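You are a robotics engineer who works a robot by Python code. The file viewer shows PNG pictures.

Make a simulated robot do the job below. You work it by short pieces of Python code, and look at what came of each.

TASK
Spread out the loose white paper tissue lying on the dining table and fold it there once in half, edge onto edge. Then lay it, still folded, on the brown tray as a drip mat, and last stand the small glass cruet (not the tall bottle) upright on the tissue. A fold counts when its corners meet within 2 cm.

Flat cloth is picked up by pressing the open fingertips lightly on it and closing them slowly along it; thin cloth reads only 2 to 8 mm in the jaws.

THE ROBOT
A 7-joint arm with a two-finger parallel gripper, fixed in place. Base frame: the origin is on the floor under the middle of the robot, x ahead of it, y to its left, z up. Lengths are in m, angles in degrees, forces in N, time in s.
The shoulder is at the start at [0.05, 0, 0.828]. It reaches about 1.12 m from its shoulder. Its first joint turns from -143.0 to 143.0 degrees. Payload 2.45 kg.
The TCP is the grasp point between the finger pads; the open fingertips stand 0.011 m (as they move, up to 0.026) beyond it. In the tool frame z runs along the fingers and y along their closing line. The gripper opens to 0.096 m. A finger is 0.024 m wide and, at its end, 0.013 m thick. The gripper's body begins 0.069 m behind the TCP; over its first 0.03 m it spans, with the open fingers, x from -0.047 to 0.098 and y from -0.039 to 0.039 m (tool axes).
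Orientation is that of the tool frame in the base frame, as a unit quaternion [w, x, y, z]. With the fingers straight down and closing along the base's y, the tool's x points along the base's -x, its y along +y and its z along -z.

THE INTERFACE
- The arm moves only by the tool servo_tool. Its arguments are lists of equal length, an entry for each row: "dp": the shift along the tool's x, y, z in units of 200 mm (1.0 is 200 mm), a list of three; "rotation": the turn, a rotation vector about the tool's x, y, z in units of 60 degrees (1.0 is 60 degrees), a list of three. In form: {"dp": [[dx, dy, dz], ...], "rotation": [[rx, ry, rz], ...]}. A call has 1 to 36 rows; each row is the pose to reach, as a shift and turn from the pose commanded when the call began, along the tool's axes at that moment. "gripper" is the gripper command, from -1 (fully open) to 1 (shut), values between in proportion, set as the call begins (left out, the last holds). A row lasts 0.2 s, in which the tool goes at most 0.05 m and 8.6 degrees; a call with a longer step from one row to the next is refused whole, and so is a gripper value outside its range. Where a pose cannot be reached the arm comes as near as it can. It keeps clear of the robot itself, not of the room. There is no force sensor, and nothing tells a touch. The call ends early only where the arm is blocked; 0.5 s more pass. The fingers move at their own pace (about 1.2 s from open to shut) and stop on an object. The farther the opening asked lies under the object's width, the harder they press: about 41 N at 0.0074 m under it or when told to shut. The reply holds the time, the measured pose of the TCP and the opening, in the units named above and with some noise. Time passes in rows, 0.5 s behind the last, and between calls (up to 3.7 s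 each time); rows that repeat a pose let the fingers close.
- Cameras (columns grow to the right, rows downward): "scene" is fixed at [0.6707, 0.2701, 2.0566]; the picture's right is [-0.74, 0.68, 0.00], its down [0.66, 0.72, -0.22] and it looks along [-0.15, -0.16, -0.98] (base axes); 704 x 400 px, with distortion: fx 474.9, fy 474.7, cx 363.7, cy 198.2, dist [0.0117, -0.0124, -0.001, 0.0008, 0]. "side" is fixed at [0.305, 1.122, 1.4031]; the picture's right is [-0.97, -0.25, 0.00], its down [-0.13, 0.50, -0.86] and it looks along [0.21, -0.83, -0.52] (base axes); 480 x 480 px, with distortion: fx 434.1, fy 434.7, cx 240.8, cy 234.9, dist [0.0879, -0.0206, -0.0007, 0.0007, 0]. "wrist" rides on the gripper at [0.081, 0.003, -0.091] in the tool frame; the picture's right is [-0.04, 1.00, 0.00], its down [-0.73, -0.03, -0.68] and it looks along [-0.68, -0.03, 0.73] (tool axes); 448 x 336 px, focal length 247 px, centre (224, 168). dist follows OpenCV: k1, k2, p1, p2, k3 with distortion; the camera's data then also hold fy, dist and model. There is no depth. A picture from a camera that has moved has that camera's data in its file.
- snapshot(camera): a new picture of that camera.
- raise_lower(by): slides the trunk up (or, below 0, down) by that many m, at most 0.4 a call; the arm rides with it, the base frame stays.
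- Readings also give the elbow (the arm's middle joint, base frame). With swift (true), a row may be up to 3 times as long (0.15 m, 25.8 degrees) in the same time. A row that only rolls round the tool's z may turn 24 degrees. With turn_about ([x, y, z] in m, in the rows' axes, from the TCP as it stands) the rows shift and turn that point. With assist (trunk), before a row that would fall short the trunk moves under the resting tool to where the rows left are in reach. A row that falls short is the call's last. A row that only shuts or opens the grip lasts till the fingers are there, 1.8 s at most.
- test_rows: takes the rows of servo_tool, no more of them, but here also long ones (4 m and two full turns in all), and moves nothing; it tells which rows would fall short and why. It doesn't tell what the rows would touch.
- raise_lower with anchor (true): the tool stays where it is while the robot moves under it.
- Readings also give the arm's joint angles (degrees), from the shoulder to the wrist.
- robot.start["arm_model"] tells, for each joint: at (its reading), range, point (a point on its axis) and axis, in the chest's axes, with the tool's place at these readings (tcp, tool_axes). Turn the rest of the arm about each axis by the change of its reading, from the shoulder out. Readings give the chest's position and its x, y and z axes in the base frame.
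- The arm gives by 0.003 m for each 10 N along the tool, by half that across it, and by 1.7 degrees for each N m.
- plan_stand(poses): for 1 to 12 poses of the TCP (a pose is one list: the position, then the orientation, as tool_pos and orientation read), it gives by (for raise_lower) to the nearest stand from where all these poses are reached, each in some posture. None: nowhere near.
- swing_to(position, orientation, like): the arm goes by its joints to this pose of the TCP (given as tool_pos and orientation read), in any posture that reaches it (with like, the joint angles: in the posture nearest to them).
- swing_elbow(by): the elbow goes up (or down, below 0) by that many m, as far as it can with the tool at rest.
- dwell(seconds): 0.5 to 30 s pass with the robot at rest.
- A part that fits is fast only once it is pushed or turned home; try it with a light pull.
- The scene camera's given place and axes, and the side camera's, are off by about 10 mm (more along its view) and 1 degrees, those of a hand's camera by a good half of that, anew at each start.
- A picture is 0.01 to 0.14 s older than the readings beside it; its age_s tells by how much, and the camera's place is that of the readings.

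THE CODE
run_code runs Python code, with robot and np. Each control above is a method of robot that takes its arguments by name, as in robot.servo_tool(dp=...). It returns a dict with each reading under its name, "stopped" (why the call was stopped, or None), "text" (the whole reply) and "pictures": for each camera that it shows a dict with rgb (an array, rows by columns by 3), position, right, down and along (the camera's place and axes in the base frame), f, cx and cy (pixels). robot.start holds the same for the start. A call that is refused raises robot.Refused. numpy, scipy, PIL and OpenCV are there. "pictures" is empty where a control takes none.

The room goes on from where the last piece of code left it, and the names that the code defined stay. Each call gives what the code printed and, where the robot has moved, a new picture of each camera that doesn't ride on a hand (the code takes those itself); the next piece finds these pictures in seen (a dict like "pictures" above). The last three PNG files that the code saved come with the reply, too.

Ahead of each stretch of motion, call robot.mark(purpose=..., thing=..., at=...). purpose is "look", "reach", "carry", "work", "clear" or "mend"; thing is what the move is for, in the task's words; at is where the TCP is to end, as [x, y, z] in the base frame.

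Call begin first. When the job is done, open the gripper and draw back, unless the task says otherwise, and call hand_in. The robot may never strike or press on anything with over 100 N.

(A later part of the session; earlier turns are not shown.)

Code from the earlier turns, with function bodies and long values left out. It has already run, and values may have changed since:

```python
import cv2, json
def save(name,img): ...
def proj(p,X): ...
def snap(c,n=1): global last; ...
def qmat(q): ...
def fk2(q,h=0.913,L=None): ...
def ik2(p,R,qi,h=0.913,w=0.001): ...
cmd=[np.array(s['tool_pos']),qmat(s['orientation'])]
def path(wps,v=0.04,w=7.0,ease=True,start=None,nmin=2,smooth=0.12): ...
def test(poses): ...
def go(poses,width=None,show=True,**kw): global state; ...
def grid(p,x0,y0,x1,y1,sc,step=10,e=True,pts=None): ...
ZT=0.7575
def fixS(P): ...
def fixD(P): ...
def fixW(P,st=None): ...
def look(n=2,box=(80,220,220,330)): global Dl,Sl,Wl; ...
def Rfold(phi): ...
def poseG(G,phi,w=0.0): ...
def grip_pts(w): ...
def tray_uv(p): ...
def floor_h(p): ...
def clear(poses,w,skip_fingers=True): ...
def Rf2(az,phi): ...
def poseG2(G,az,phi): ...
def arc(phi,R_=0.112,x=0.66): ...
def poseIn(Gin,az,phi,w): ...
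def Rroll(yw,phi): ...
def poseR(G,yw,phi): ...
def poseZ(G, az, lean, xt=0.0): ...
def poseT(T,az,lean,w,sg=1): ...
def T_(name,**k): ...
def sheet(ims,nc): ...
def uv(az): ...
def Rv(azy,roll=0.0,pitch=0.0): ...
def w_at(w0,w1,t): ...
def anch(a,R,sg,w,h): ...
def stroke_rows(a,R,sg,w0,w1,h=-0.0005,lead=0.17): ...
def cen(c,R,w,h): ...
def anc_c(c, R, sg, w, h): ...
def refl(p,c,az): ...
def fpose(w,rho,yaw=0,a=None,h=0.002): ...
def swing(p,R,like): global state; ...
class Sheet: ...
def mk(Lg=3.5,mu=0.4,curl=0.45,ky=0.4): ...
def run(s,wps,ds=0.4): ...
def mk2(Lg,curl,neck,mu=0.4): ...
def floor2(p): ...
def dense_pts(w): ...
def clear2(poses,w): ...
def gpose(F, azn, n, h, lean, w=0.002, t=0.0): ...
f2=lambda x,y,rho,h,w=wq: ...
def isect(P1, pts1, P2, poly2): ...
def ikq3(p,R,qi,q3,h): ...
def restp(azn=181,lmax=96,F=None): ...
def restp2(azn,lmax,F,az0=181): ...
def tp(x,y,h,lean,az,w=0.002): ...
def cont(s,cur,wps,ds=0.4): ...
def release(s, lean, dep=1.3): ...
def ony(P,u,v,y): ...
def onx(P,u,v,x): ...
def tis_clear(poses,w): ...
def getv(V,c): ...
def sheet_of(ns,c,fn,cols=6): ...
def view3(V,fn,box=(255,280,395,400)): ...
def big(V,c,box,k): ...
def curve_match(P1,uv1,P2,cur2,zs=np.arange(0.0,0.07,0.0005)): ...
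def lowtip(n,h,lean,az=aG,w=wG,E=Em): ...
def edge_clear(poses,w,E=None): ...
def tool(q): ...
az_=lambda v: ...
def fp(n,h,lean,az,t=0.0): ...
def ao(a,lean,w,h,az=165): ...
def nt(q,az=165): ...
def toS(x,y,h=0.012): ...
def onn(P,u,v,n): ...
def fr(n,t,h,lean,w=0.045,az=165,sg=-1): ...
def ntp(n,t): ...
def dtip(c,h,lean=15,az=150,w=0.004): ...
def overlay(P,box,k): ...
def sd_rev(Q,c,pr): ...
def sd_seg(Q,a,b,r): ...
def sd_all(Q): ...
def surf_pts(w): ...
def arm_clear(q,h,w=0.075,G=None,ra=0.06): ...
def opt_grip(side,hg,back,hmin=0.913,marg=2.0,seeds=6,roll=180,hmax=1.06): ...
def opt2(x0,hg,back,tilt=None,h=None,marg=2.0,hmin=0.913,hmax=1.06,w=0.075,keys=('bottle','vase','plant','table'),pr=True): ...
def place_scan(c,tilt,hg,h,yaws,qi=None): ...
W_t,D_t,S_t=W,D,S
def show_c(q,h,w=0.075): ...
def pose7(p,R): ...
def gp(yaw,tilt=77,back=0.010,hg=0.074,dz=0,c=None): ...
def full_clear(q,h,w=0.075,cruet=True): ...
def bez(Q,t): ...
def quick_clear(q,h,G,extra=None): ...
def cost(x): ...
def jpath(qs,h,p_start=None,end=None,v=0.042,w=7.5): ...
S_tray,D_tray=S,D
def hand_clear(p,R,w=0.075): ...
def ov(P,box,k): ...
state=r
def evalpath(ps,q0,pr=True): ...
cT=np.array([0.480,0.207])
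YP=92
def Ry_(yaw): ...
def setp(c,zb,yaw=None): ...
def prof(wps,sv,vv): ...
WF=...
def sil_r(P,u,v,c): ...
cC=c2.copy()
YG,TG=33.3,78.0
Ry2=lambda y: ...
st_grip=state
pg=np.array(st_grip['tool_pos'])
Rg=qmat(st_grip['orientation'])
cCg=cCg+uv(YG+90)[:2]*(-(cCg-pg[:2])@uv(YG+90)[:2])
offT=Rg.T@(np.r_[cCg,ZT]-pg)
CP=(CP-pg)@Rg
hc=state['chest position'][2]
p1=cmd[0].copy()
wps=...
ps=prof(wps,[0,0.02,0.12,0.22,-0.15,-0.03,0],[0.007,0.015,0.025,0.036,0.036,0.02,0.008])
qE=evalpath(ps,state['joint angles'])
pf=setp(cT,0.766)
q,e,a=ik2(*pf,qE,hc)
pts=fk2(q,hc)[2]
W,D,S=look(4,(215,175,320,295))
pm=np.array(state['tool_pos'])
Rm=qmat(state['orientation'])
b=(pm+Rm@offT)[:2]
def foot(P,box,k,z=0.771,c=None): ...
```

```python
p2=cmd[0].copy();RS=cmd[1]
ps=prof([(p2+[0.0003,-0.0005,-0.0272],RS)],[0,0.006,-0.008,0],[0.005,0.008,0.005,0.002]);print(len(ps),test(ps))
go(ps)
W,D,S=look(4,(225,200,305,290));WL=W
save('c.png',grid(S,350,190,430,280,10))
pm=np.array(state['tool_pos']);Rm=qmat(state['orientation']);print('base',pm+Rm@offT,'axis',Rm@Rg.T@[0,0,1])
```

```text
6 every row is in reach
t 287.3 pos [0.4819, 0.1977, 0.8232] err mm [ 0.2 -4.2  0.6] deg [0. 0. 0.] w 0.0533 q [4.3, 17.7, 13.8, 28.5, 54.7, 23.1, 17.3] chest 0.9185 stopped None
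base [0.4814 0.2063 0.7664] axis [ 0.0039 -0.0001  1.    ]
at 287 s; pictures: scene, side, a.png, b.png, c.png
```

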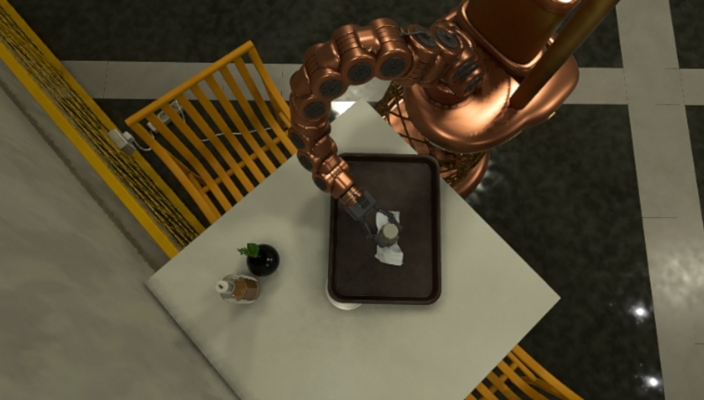

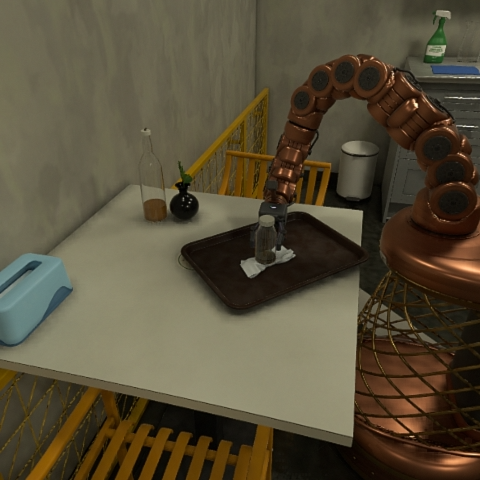

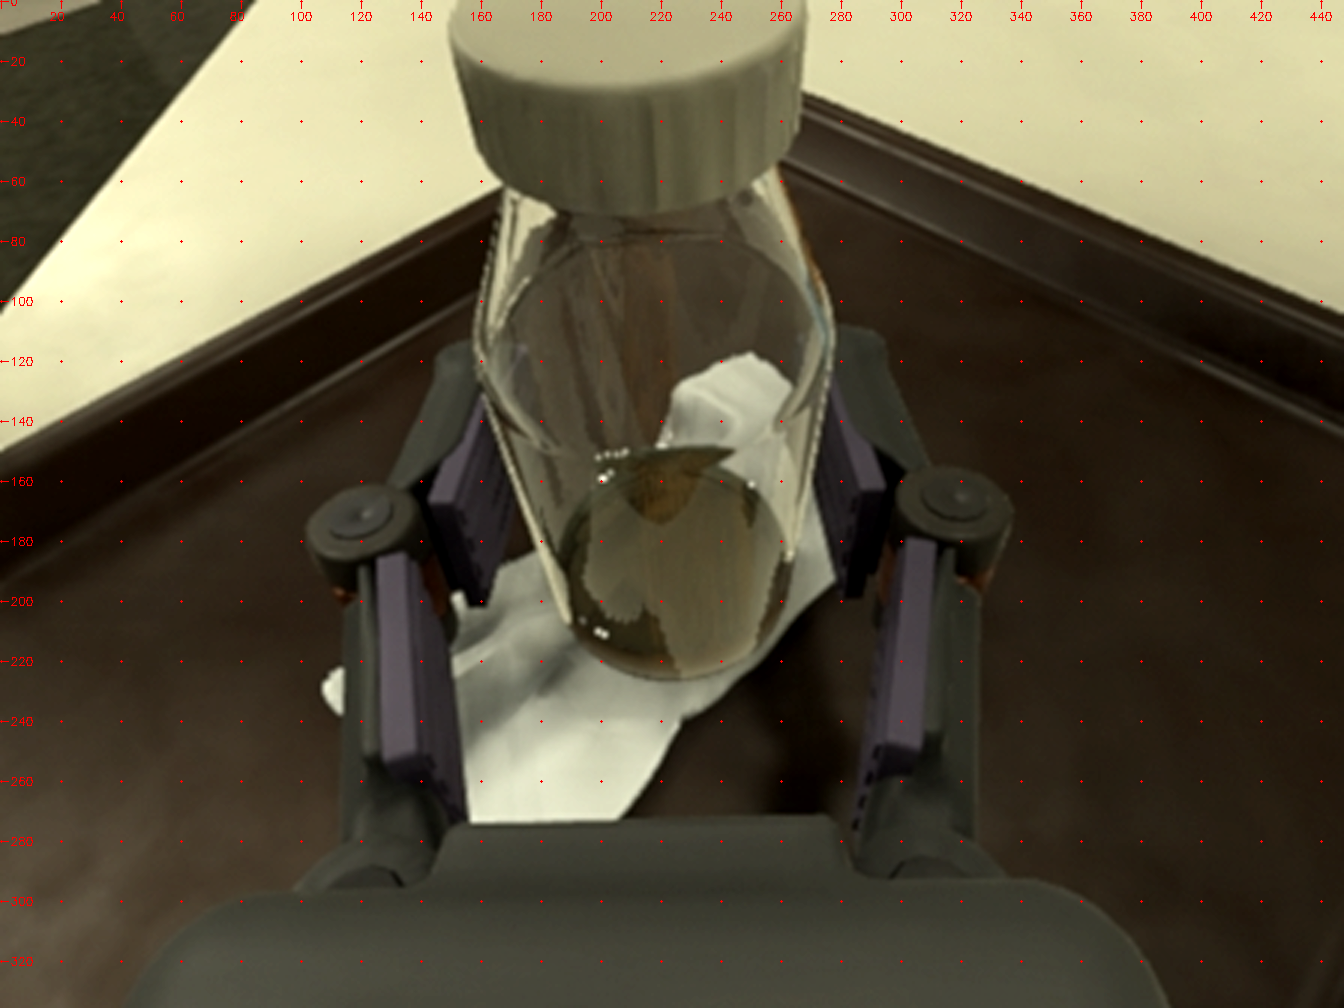

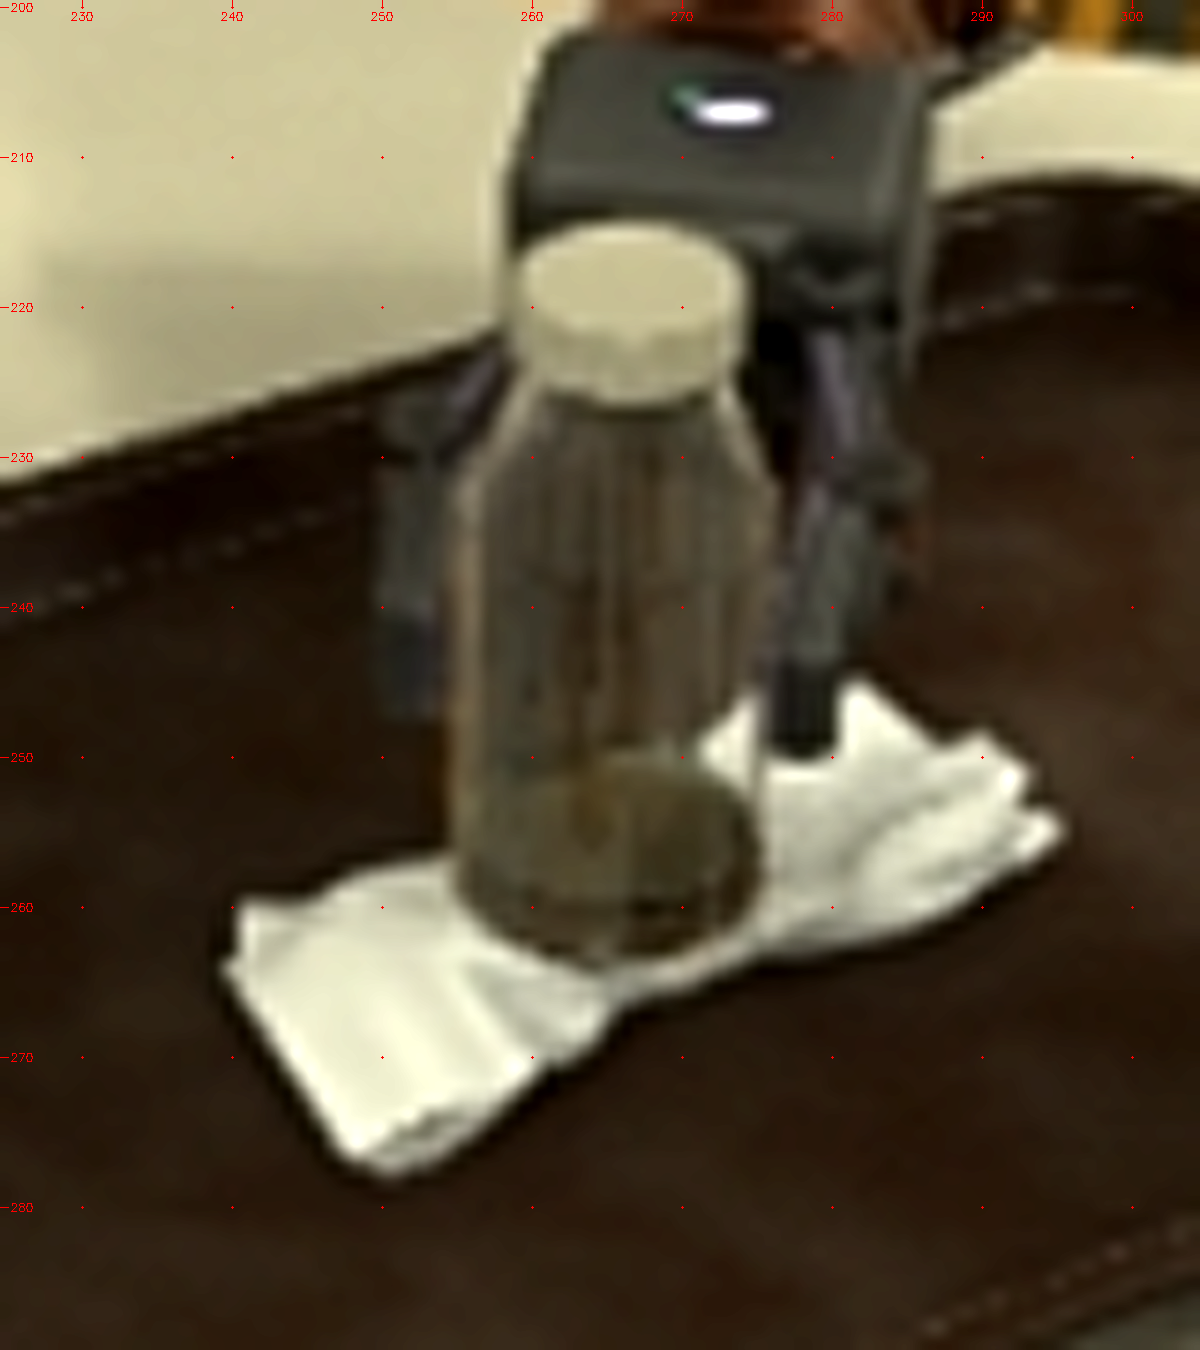

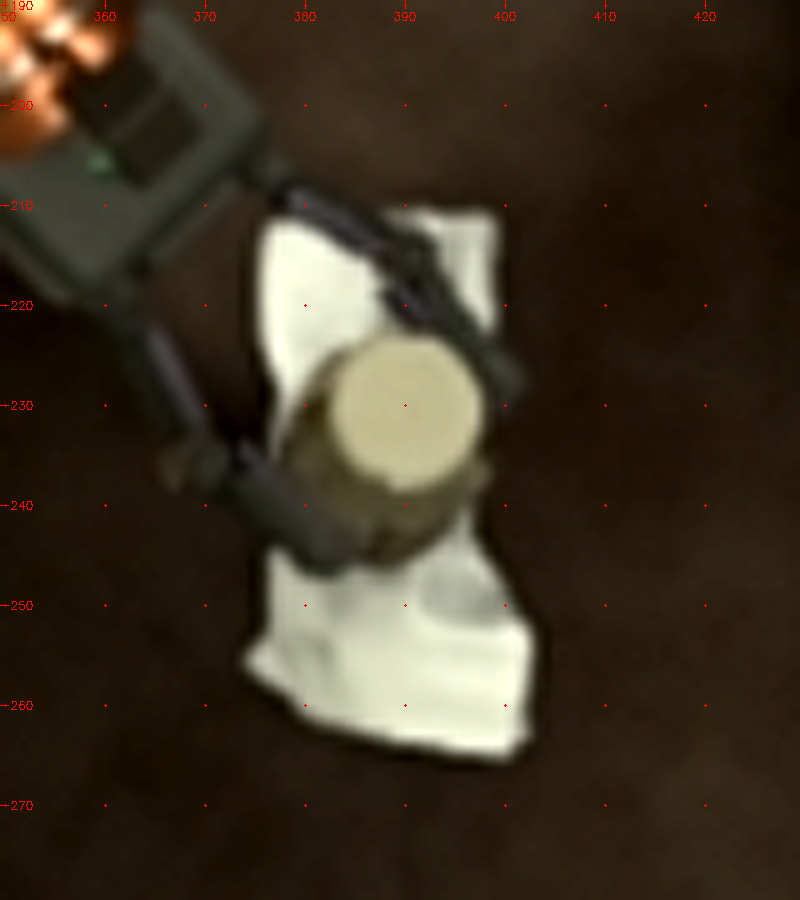

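```python
p3=cmd[0].copy()
go([(p3+[0,0,-0.001],RS),(p3+[0,0,-0.0022],RS)])
W,D,S=look(4,(225,200,305,290));WM=W
pm=np.array(state['tool_pos']);Rm=qmat(state['orientation']);print('base',pm+Rm@offT,'axis',Rm@Rg.T@[0,0,1])
def shift(A,B,box):
    a=cv2.cvtColor(A['rgb'],cv2.COLOR_RGB2GRAY).astype(np.float32);b_=cv2.cvtColor(B['rgb'],cv2.COLOR_RGB2GRAY).astype(np.float32)
    x0,y0,x1,y1=box;M=np.eye(2,3,dtype=np.float32)
    return cv2.findTransformECC(a[y0:y1,x0:x1],b_[y0:y1,x0:x1],M,cv2.MOTION_TRANSLATION)[1][:,2].round(2)
print('rim',shift(WL,WM,(280,20,440,150)),shift(WL,WM,(0,0,140,160)),'cap',shift(WL,WM,(145,0,272,60)))
```

```text
t 288.0 pos [0.4812, 0.1971, 0.8224] err mm [-0.5 -4.8  2. ] deg [ 0.1  0.  -0.1] w 0.0533 q [4.3, 17.8, 13.9, 28.5, 54.7, 23.1, 17.1] chest 0.9185 stopped None
base [0.4808 0.2059 0.7656] axis [ 0.0037 -0.0021  1.    ]
rim [ 0.65 -2.2 ] [-0.61 -1.9 ] cap [ 0.   -0.27]
at 288 s; pictures: scene, side, a.png, b.png
```

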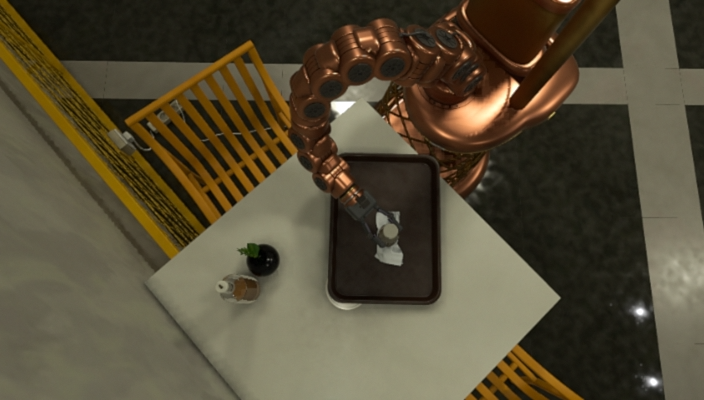

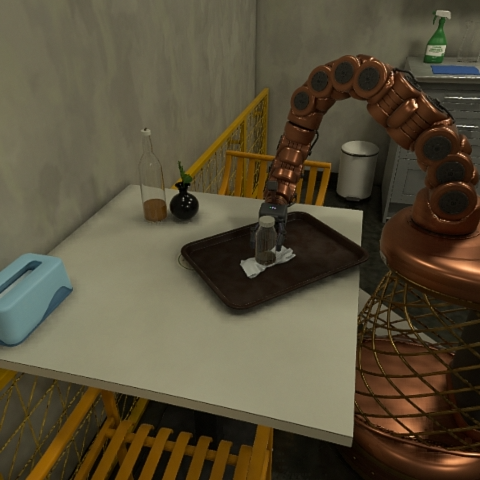

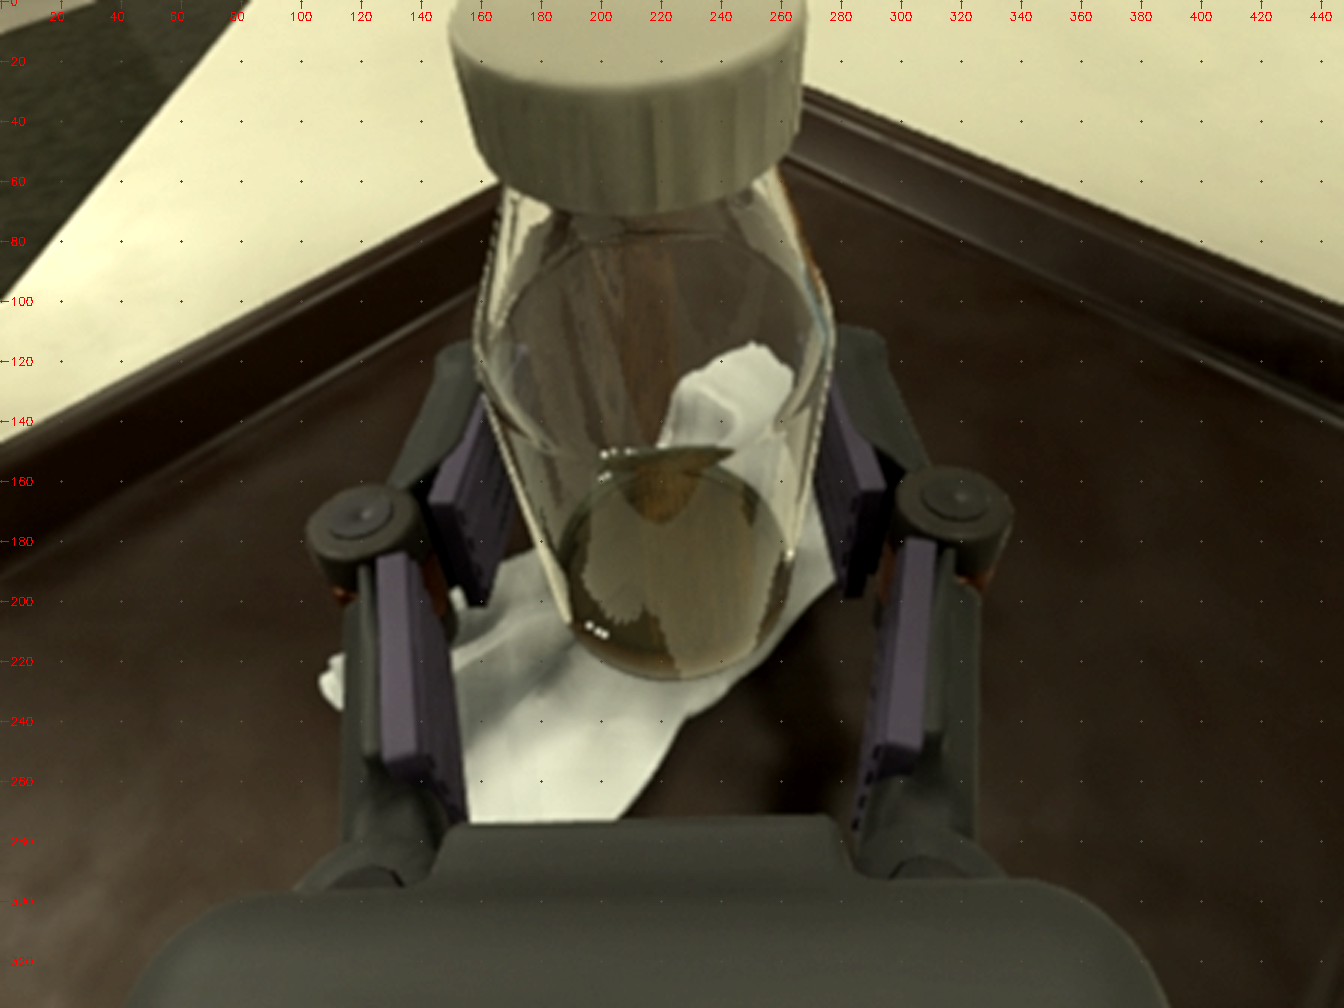

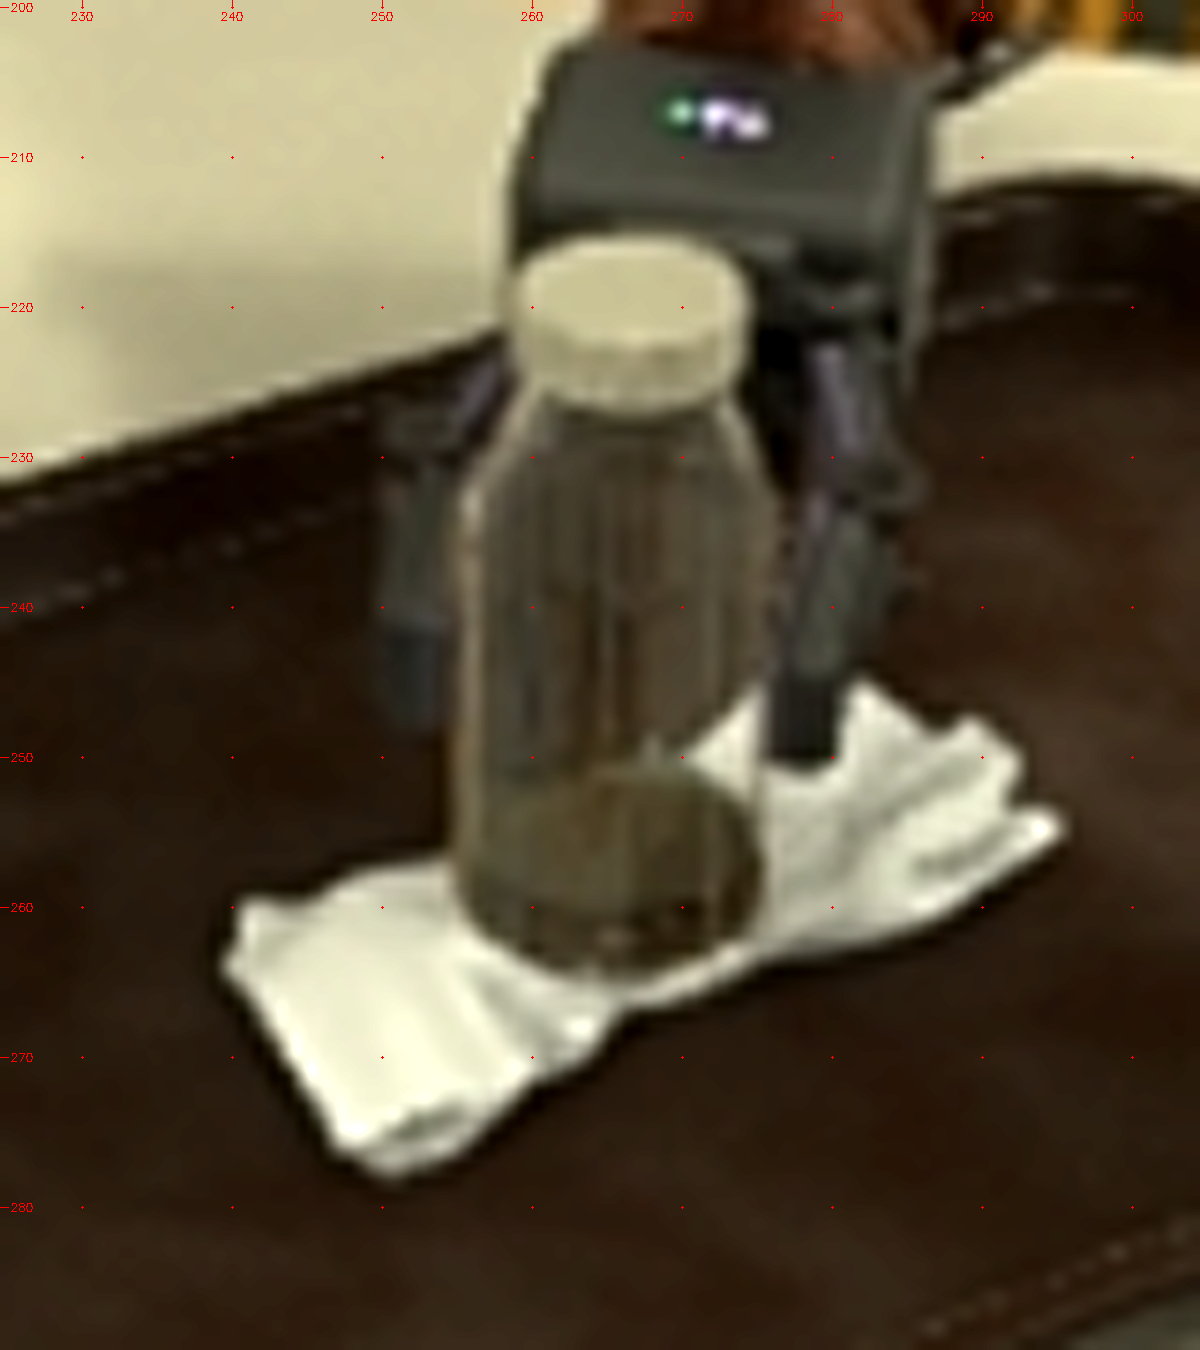

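```python
W=fixW(snap('wrist',6));D=fixD(snap('side',10));S=fixS(snap('scene',10))
save('a.png',np.hstack([grid(W,90,190,170,270,8,step=5),grid(S,372,200,412,240,16,step=5)]))
save('b.png',np.hstack([grid(D_tray,275,238,302,268,24,step=5),grid(D,275,238,302,268,24,step=5)]))
```

```text
at 288 s; pictures: a.png, b.png
```

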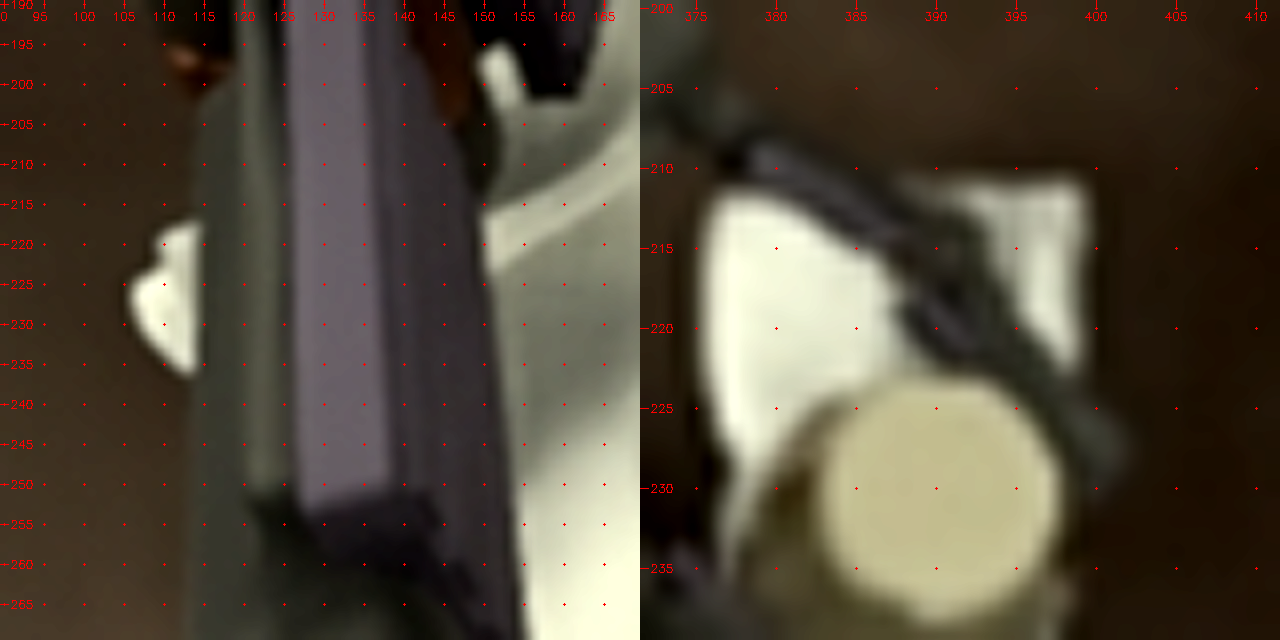

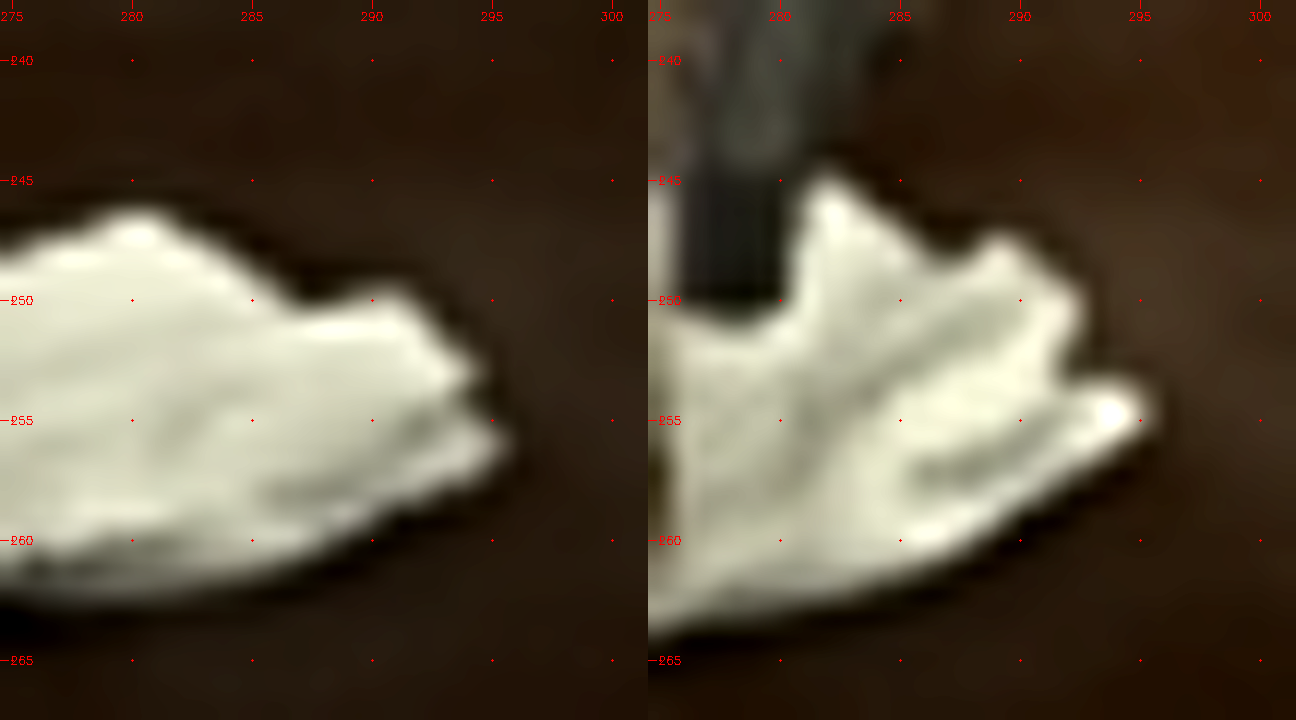

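```python
a1=T_('A',W=(106,225.5),D=(292.6,250));d1=T_('D',W=(109.3,219),D=(295.4,254.7));print('gap',np.linalg.norm(a1-d1))
a2=T_('A',W=(109.3,219),D=(292.6,250));d2=T_('D',W=(106,225.5),D=(295.4,254.7));print('gap',np.linalg.norm(a2-d2))
T_('S-A',S=(399.2,211),D=(292.6,250));T_('S-D',S=(399.2,211),D=(295.4,254.7))
print(proj(S,np.array([a1,d1,a2,d2])))
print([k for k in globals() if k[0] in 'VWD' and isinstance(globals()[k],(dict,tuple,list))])
```

```text
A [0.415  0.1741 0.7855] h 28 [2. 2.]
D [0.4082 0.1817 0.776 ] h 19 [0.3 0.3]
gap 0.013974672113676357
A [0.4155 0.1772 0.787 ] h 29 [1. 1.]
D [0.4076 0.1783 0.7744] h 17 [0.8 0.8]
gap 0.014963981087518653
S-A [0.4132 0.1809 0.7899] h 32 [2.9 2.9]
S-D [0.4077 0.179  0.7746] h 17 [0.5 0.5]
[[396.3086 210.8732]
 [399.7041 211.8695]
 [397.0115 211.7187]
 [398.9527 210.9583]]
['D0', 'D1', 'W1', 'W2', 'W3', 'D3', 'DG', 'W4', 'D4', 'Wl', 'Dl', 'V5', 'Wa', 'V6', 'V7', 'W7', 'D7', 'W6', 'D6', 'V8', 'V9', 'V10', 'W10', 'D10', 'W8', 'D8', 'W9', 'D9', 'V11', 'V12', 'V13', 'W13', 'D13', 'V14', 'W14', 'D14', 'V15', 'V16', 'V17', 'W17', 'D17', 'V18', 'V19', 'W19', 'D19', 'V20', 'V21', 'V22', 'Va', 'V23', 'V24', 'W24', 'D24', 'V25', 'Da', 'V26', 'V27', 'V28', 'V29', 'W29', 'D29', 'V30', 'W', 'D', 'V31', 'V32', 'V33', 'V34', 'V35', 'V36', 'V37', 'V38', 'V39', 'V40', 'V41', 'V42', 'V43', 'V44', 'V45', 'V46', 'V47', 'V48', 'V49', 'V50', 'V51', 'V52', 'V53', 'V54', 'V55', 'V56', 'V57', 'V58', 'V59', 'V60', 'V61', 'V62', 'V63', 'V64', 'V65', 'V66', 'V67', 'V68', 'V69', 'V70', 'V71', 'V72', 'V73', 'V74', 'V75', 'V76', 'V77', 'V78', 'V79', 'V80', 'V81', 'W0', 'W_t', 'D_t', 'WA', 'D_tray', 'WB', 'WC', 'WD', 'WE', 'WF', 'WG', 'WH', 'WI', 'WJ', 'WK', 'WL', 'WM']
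at 288 s; pictures: none, as the robot has not moved
```

```python
ims=[]
for k in ('V72','V74','V76','V77','V78','V79','V80','V81'):
    V=globals()[k];w_=V[0] if not isinstance(V,dict) else V
    u,v=proj(w_,[0.292,0.417,ZT+0.012])[0];u,v=int(np.clip(u,60,388)),int(np.clip(v,60,276))
    im=grid(w_,u-60,v-60,u+60,v+60,3,step=20);cv2.putText(im,k,(150,350),0,0.7,(0,0,255),2);ims.append(im)
save('a.png',np.vstack([np.hstack(ims[:4]),np.hstack(ims[4:])]))
ims=[]
for k in ('V72','V74','V76','V77','V78','V79','V80','V81'):
    d_=globals()[k][1];im=grid(d_,315,310,351,346,10,step=10);cv2.putText(im,k,(150,350),0,0.7,(0,0,255),2);ims.append(im)
save('b.png',np.vstack([np.hstack(ims[:4]),np.hstack(ims[4:])]))
```

```text
at 288 s; pictures: a.png, b.png
```

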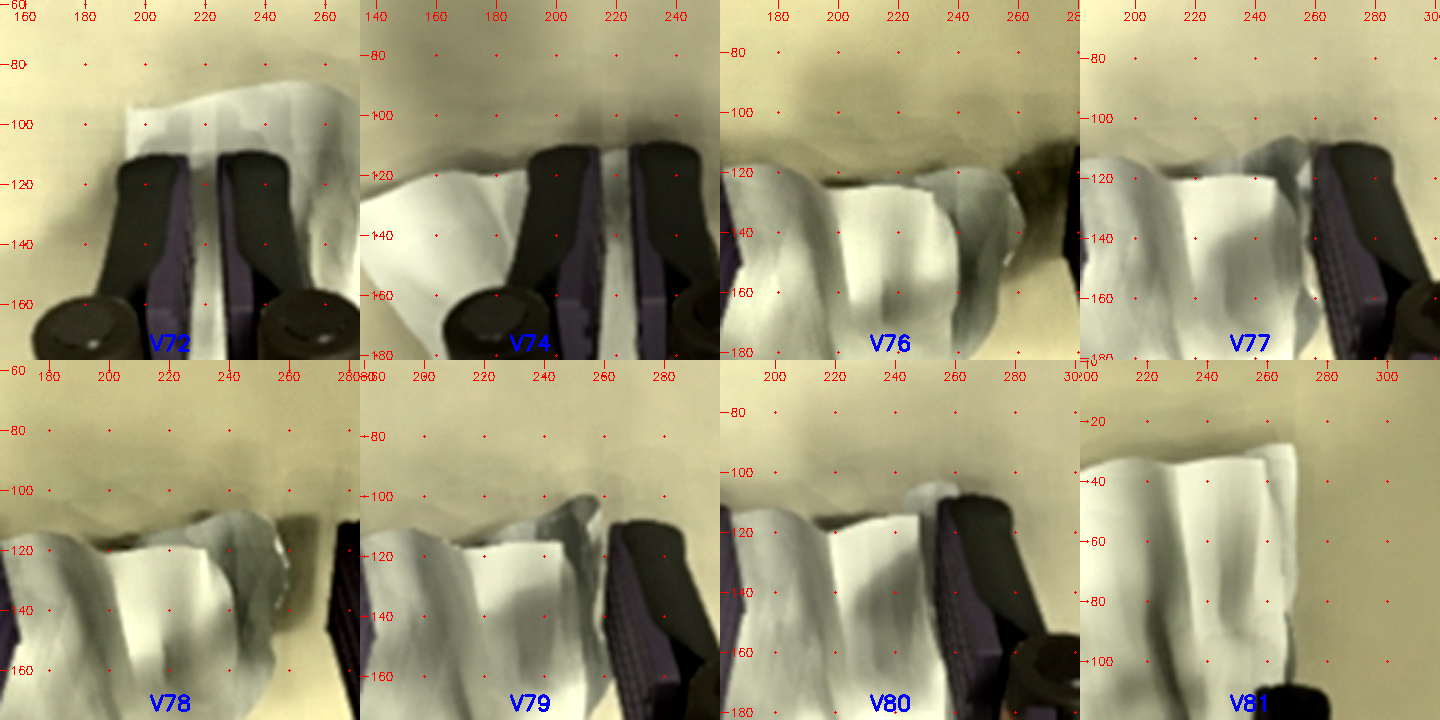

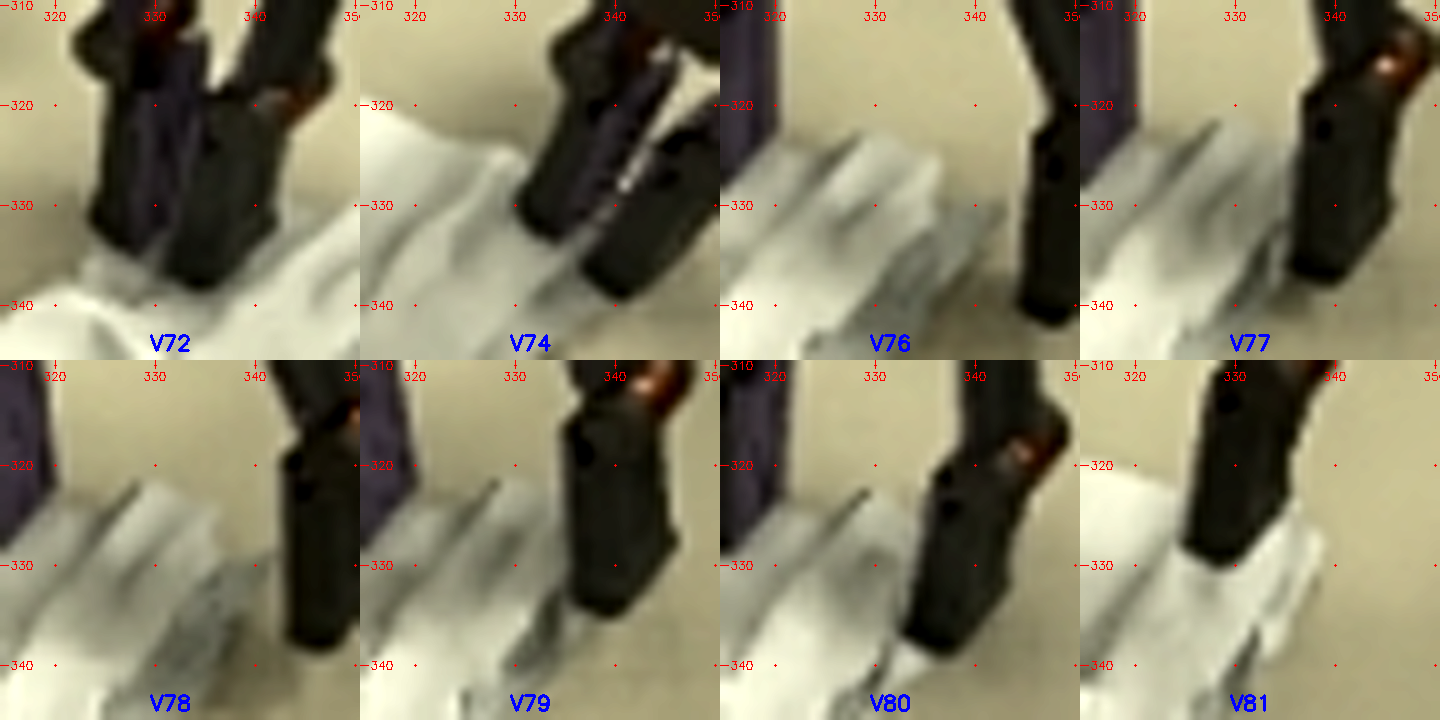

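```python
pEnd=cmd[0]+np.r_[-uv(YP)[:2]*0.085,0.075]
robot.mark(purpose='clear',thing='small glass cruet',at=[float(x) for x in pEnd])
go([(cmd[0].copy(),RS)],width=0.085)
W,D,S=look(6,(225,200,305,290));WN=W
print('cap',shift(WM,WN,(145,0,272,60)))
```

```text
t 289.1 pos [0.4812, 0.1973, 0.8223] err mm [-0.5 -4.6  1.9] deg [-0.1 -0.   0.5] w 0.0843 q [4.2, 17.8, 13.6, 28.4, 54.6, 23.3, 17.3] chest 0.9185 stopped None
cap [ 4.17 11.47]
at 289 s; pictures: scene, side, a.png, b.png
```

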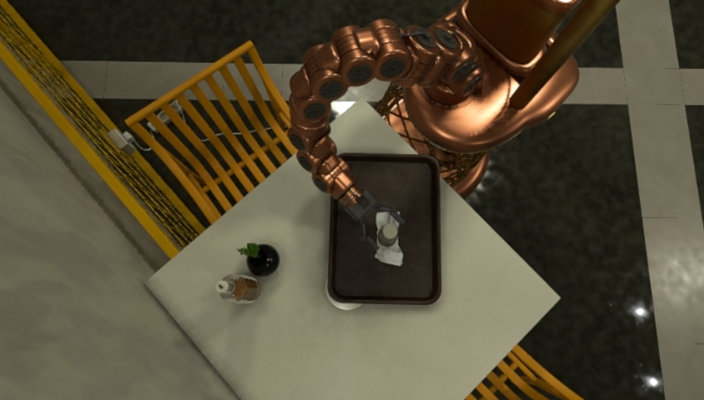

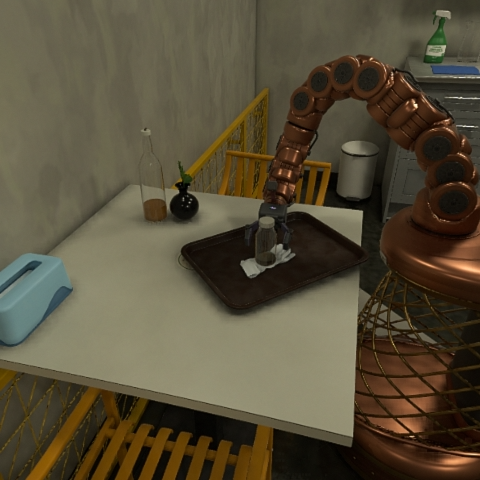

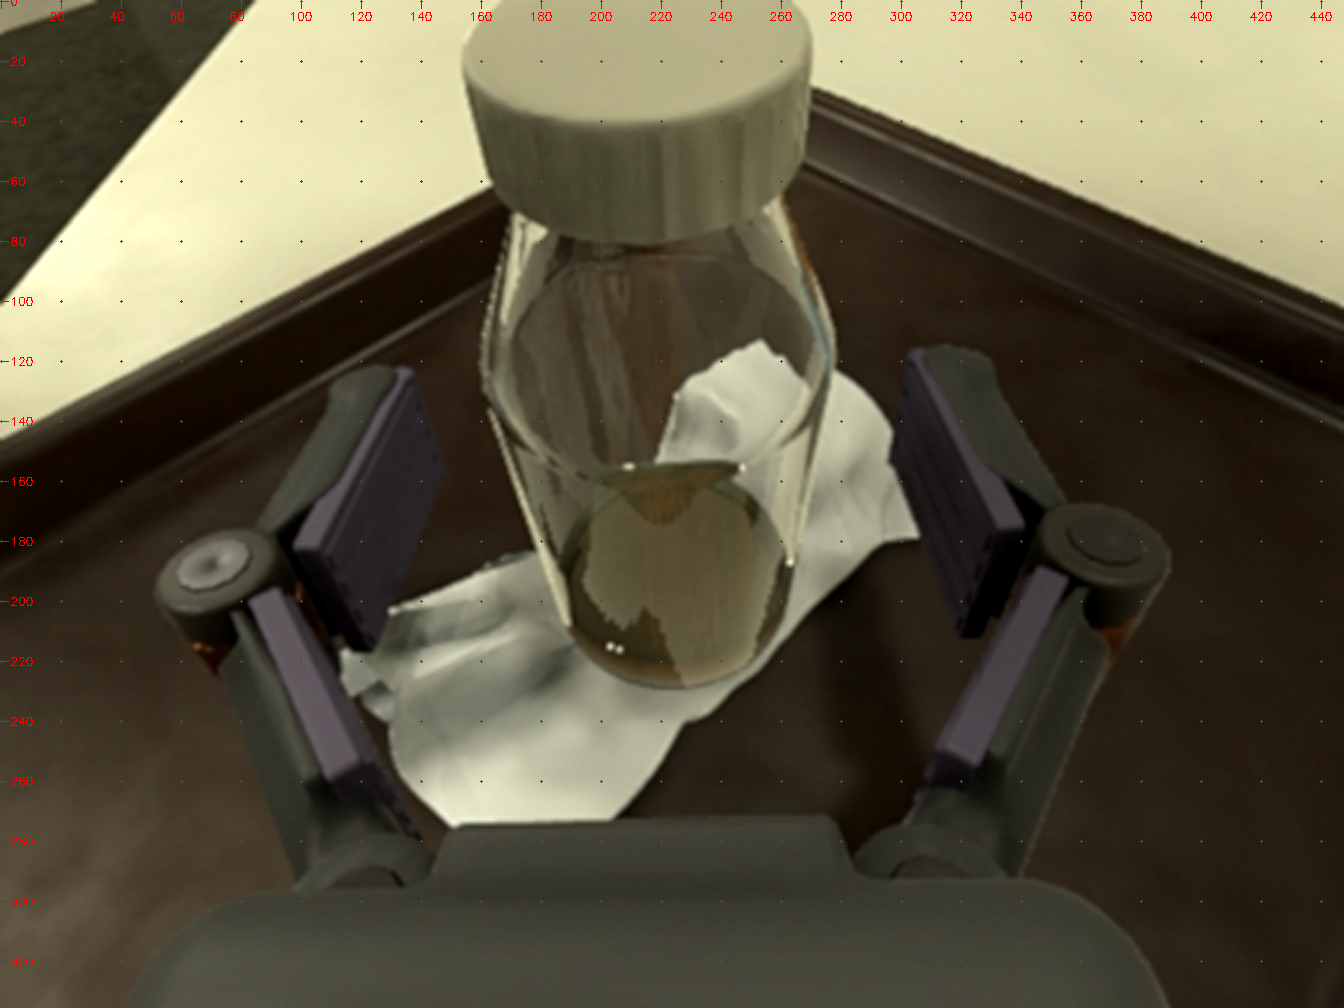

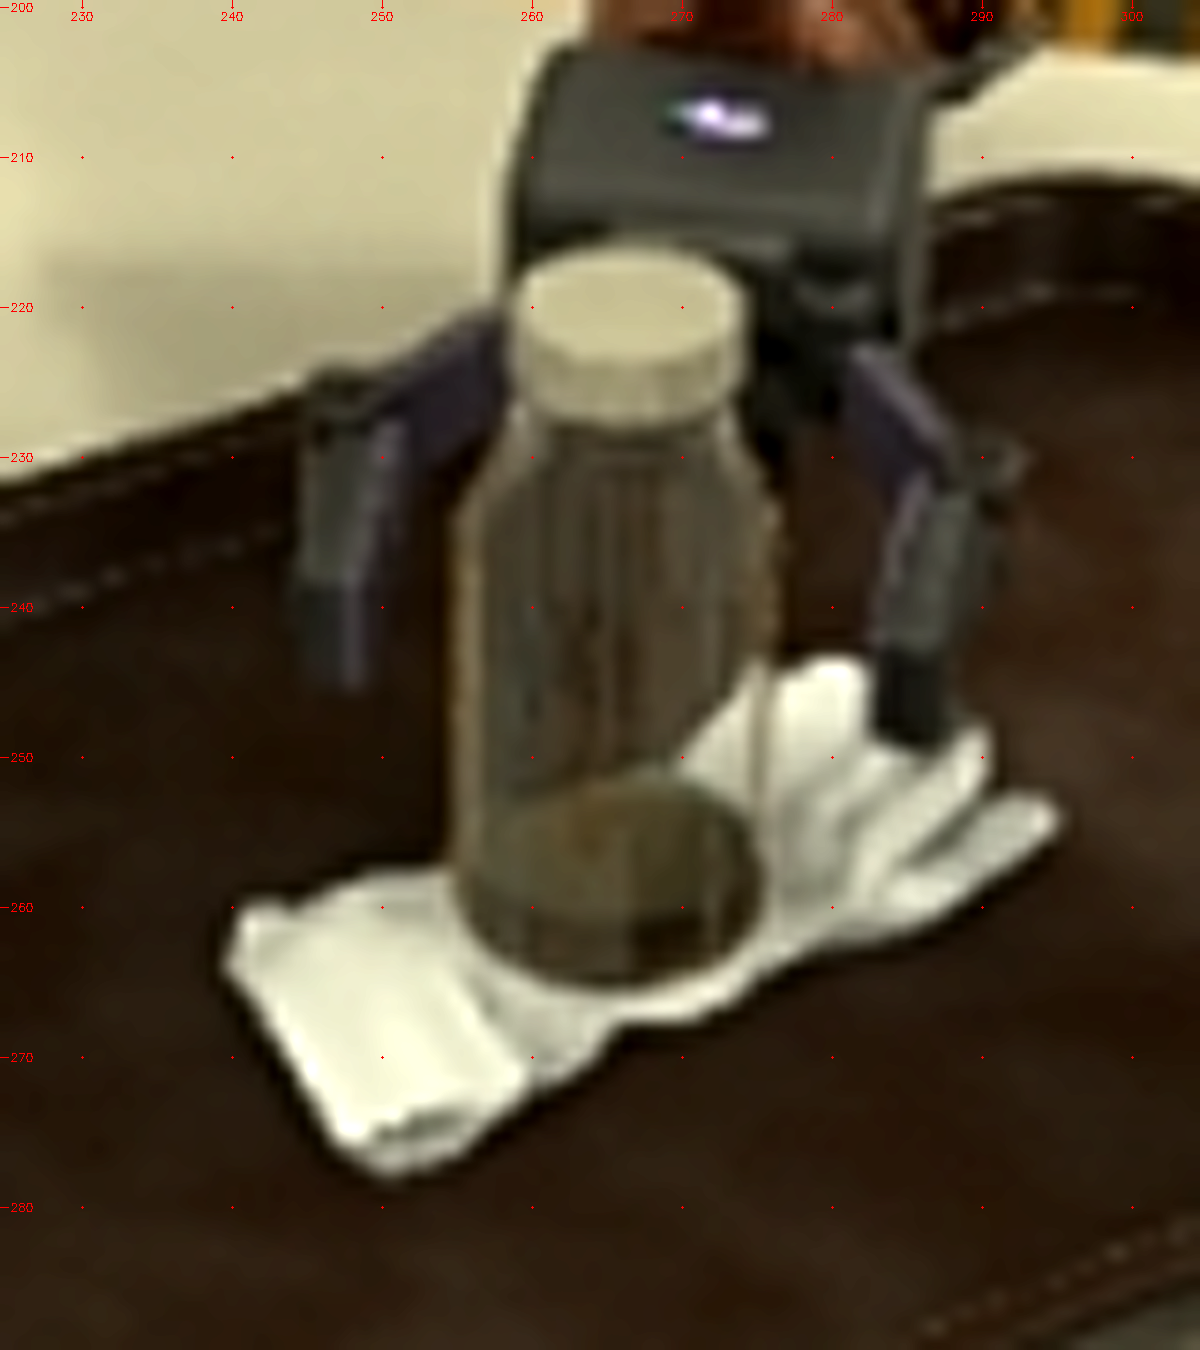

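```python
p4=cmd[0].copy();bk=np.r_[-uv(YP)[:2],0]
ps=path([(p4+bk*0.03+[0,0,0.008],RS),(p4+bk*0.075+[0,0,0.03],RS)],v=0.02);print(len(ps),test(ps))
robot.mark(purpose='clear',thing='small glass cruet',at=[float(x) for x in ps[-1][0]])
go(ps)
W,D,S=look(10,(225,200,305,290));WO,DO,SO=W,D,S
save('c.png',grid(S,365,200,415,275,14,step=5))
```

```text
7 every row is in reach
t 291.0 pos [0.4839, 0.1221, 0.8509] err mm [-0.5 -4.8  0.5] deg [-0.2 -0.1  0.4] w 0.0843 q [14.3, 16.9, 10.8, 27.3, 49.2, 26.0, 22.8] chest 0.9185 stopped None
at 291 s; pictures: scene, side, a.png, b.png, c.png
```

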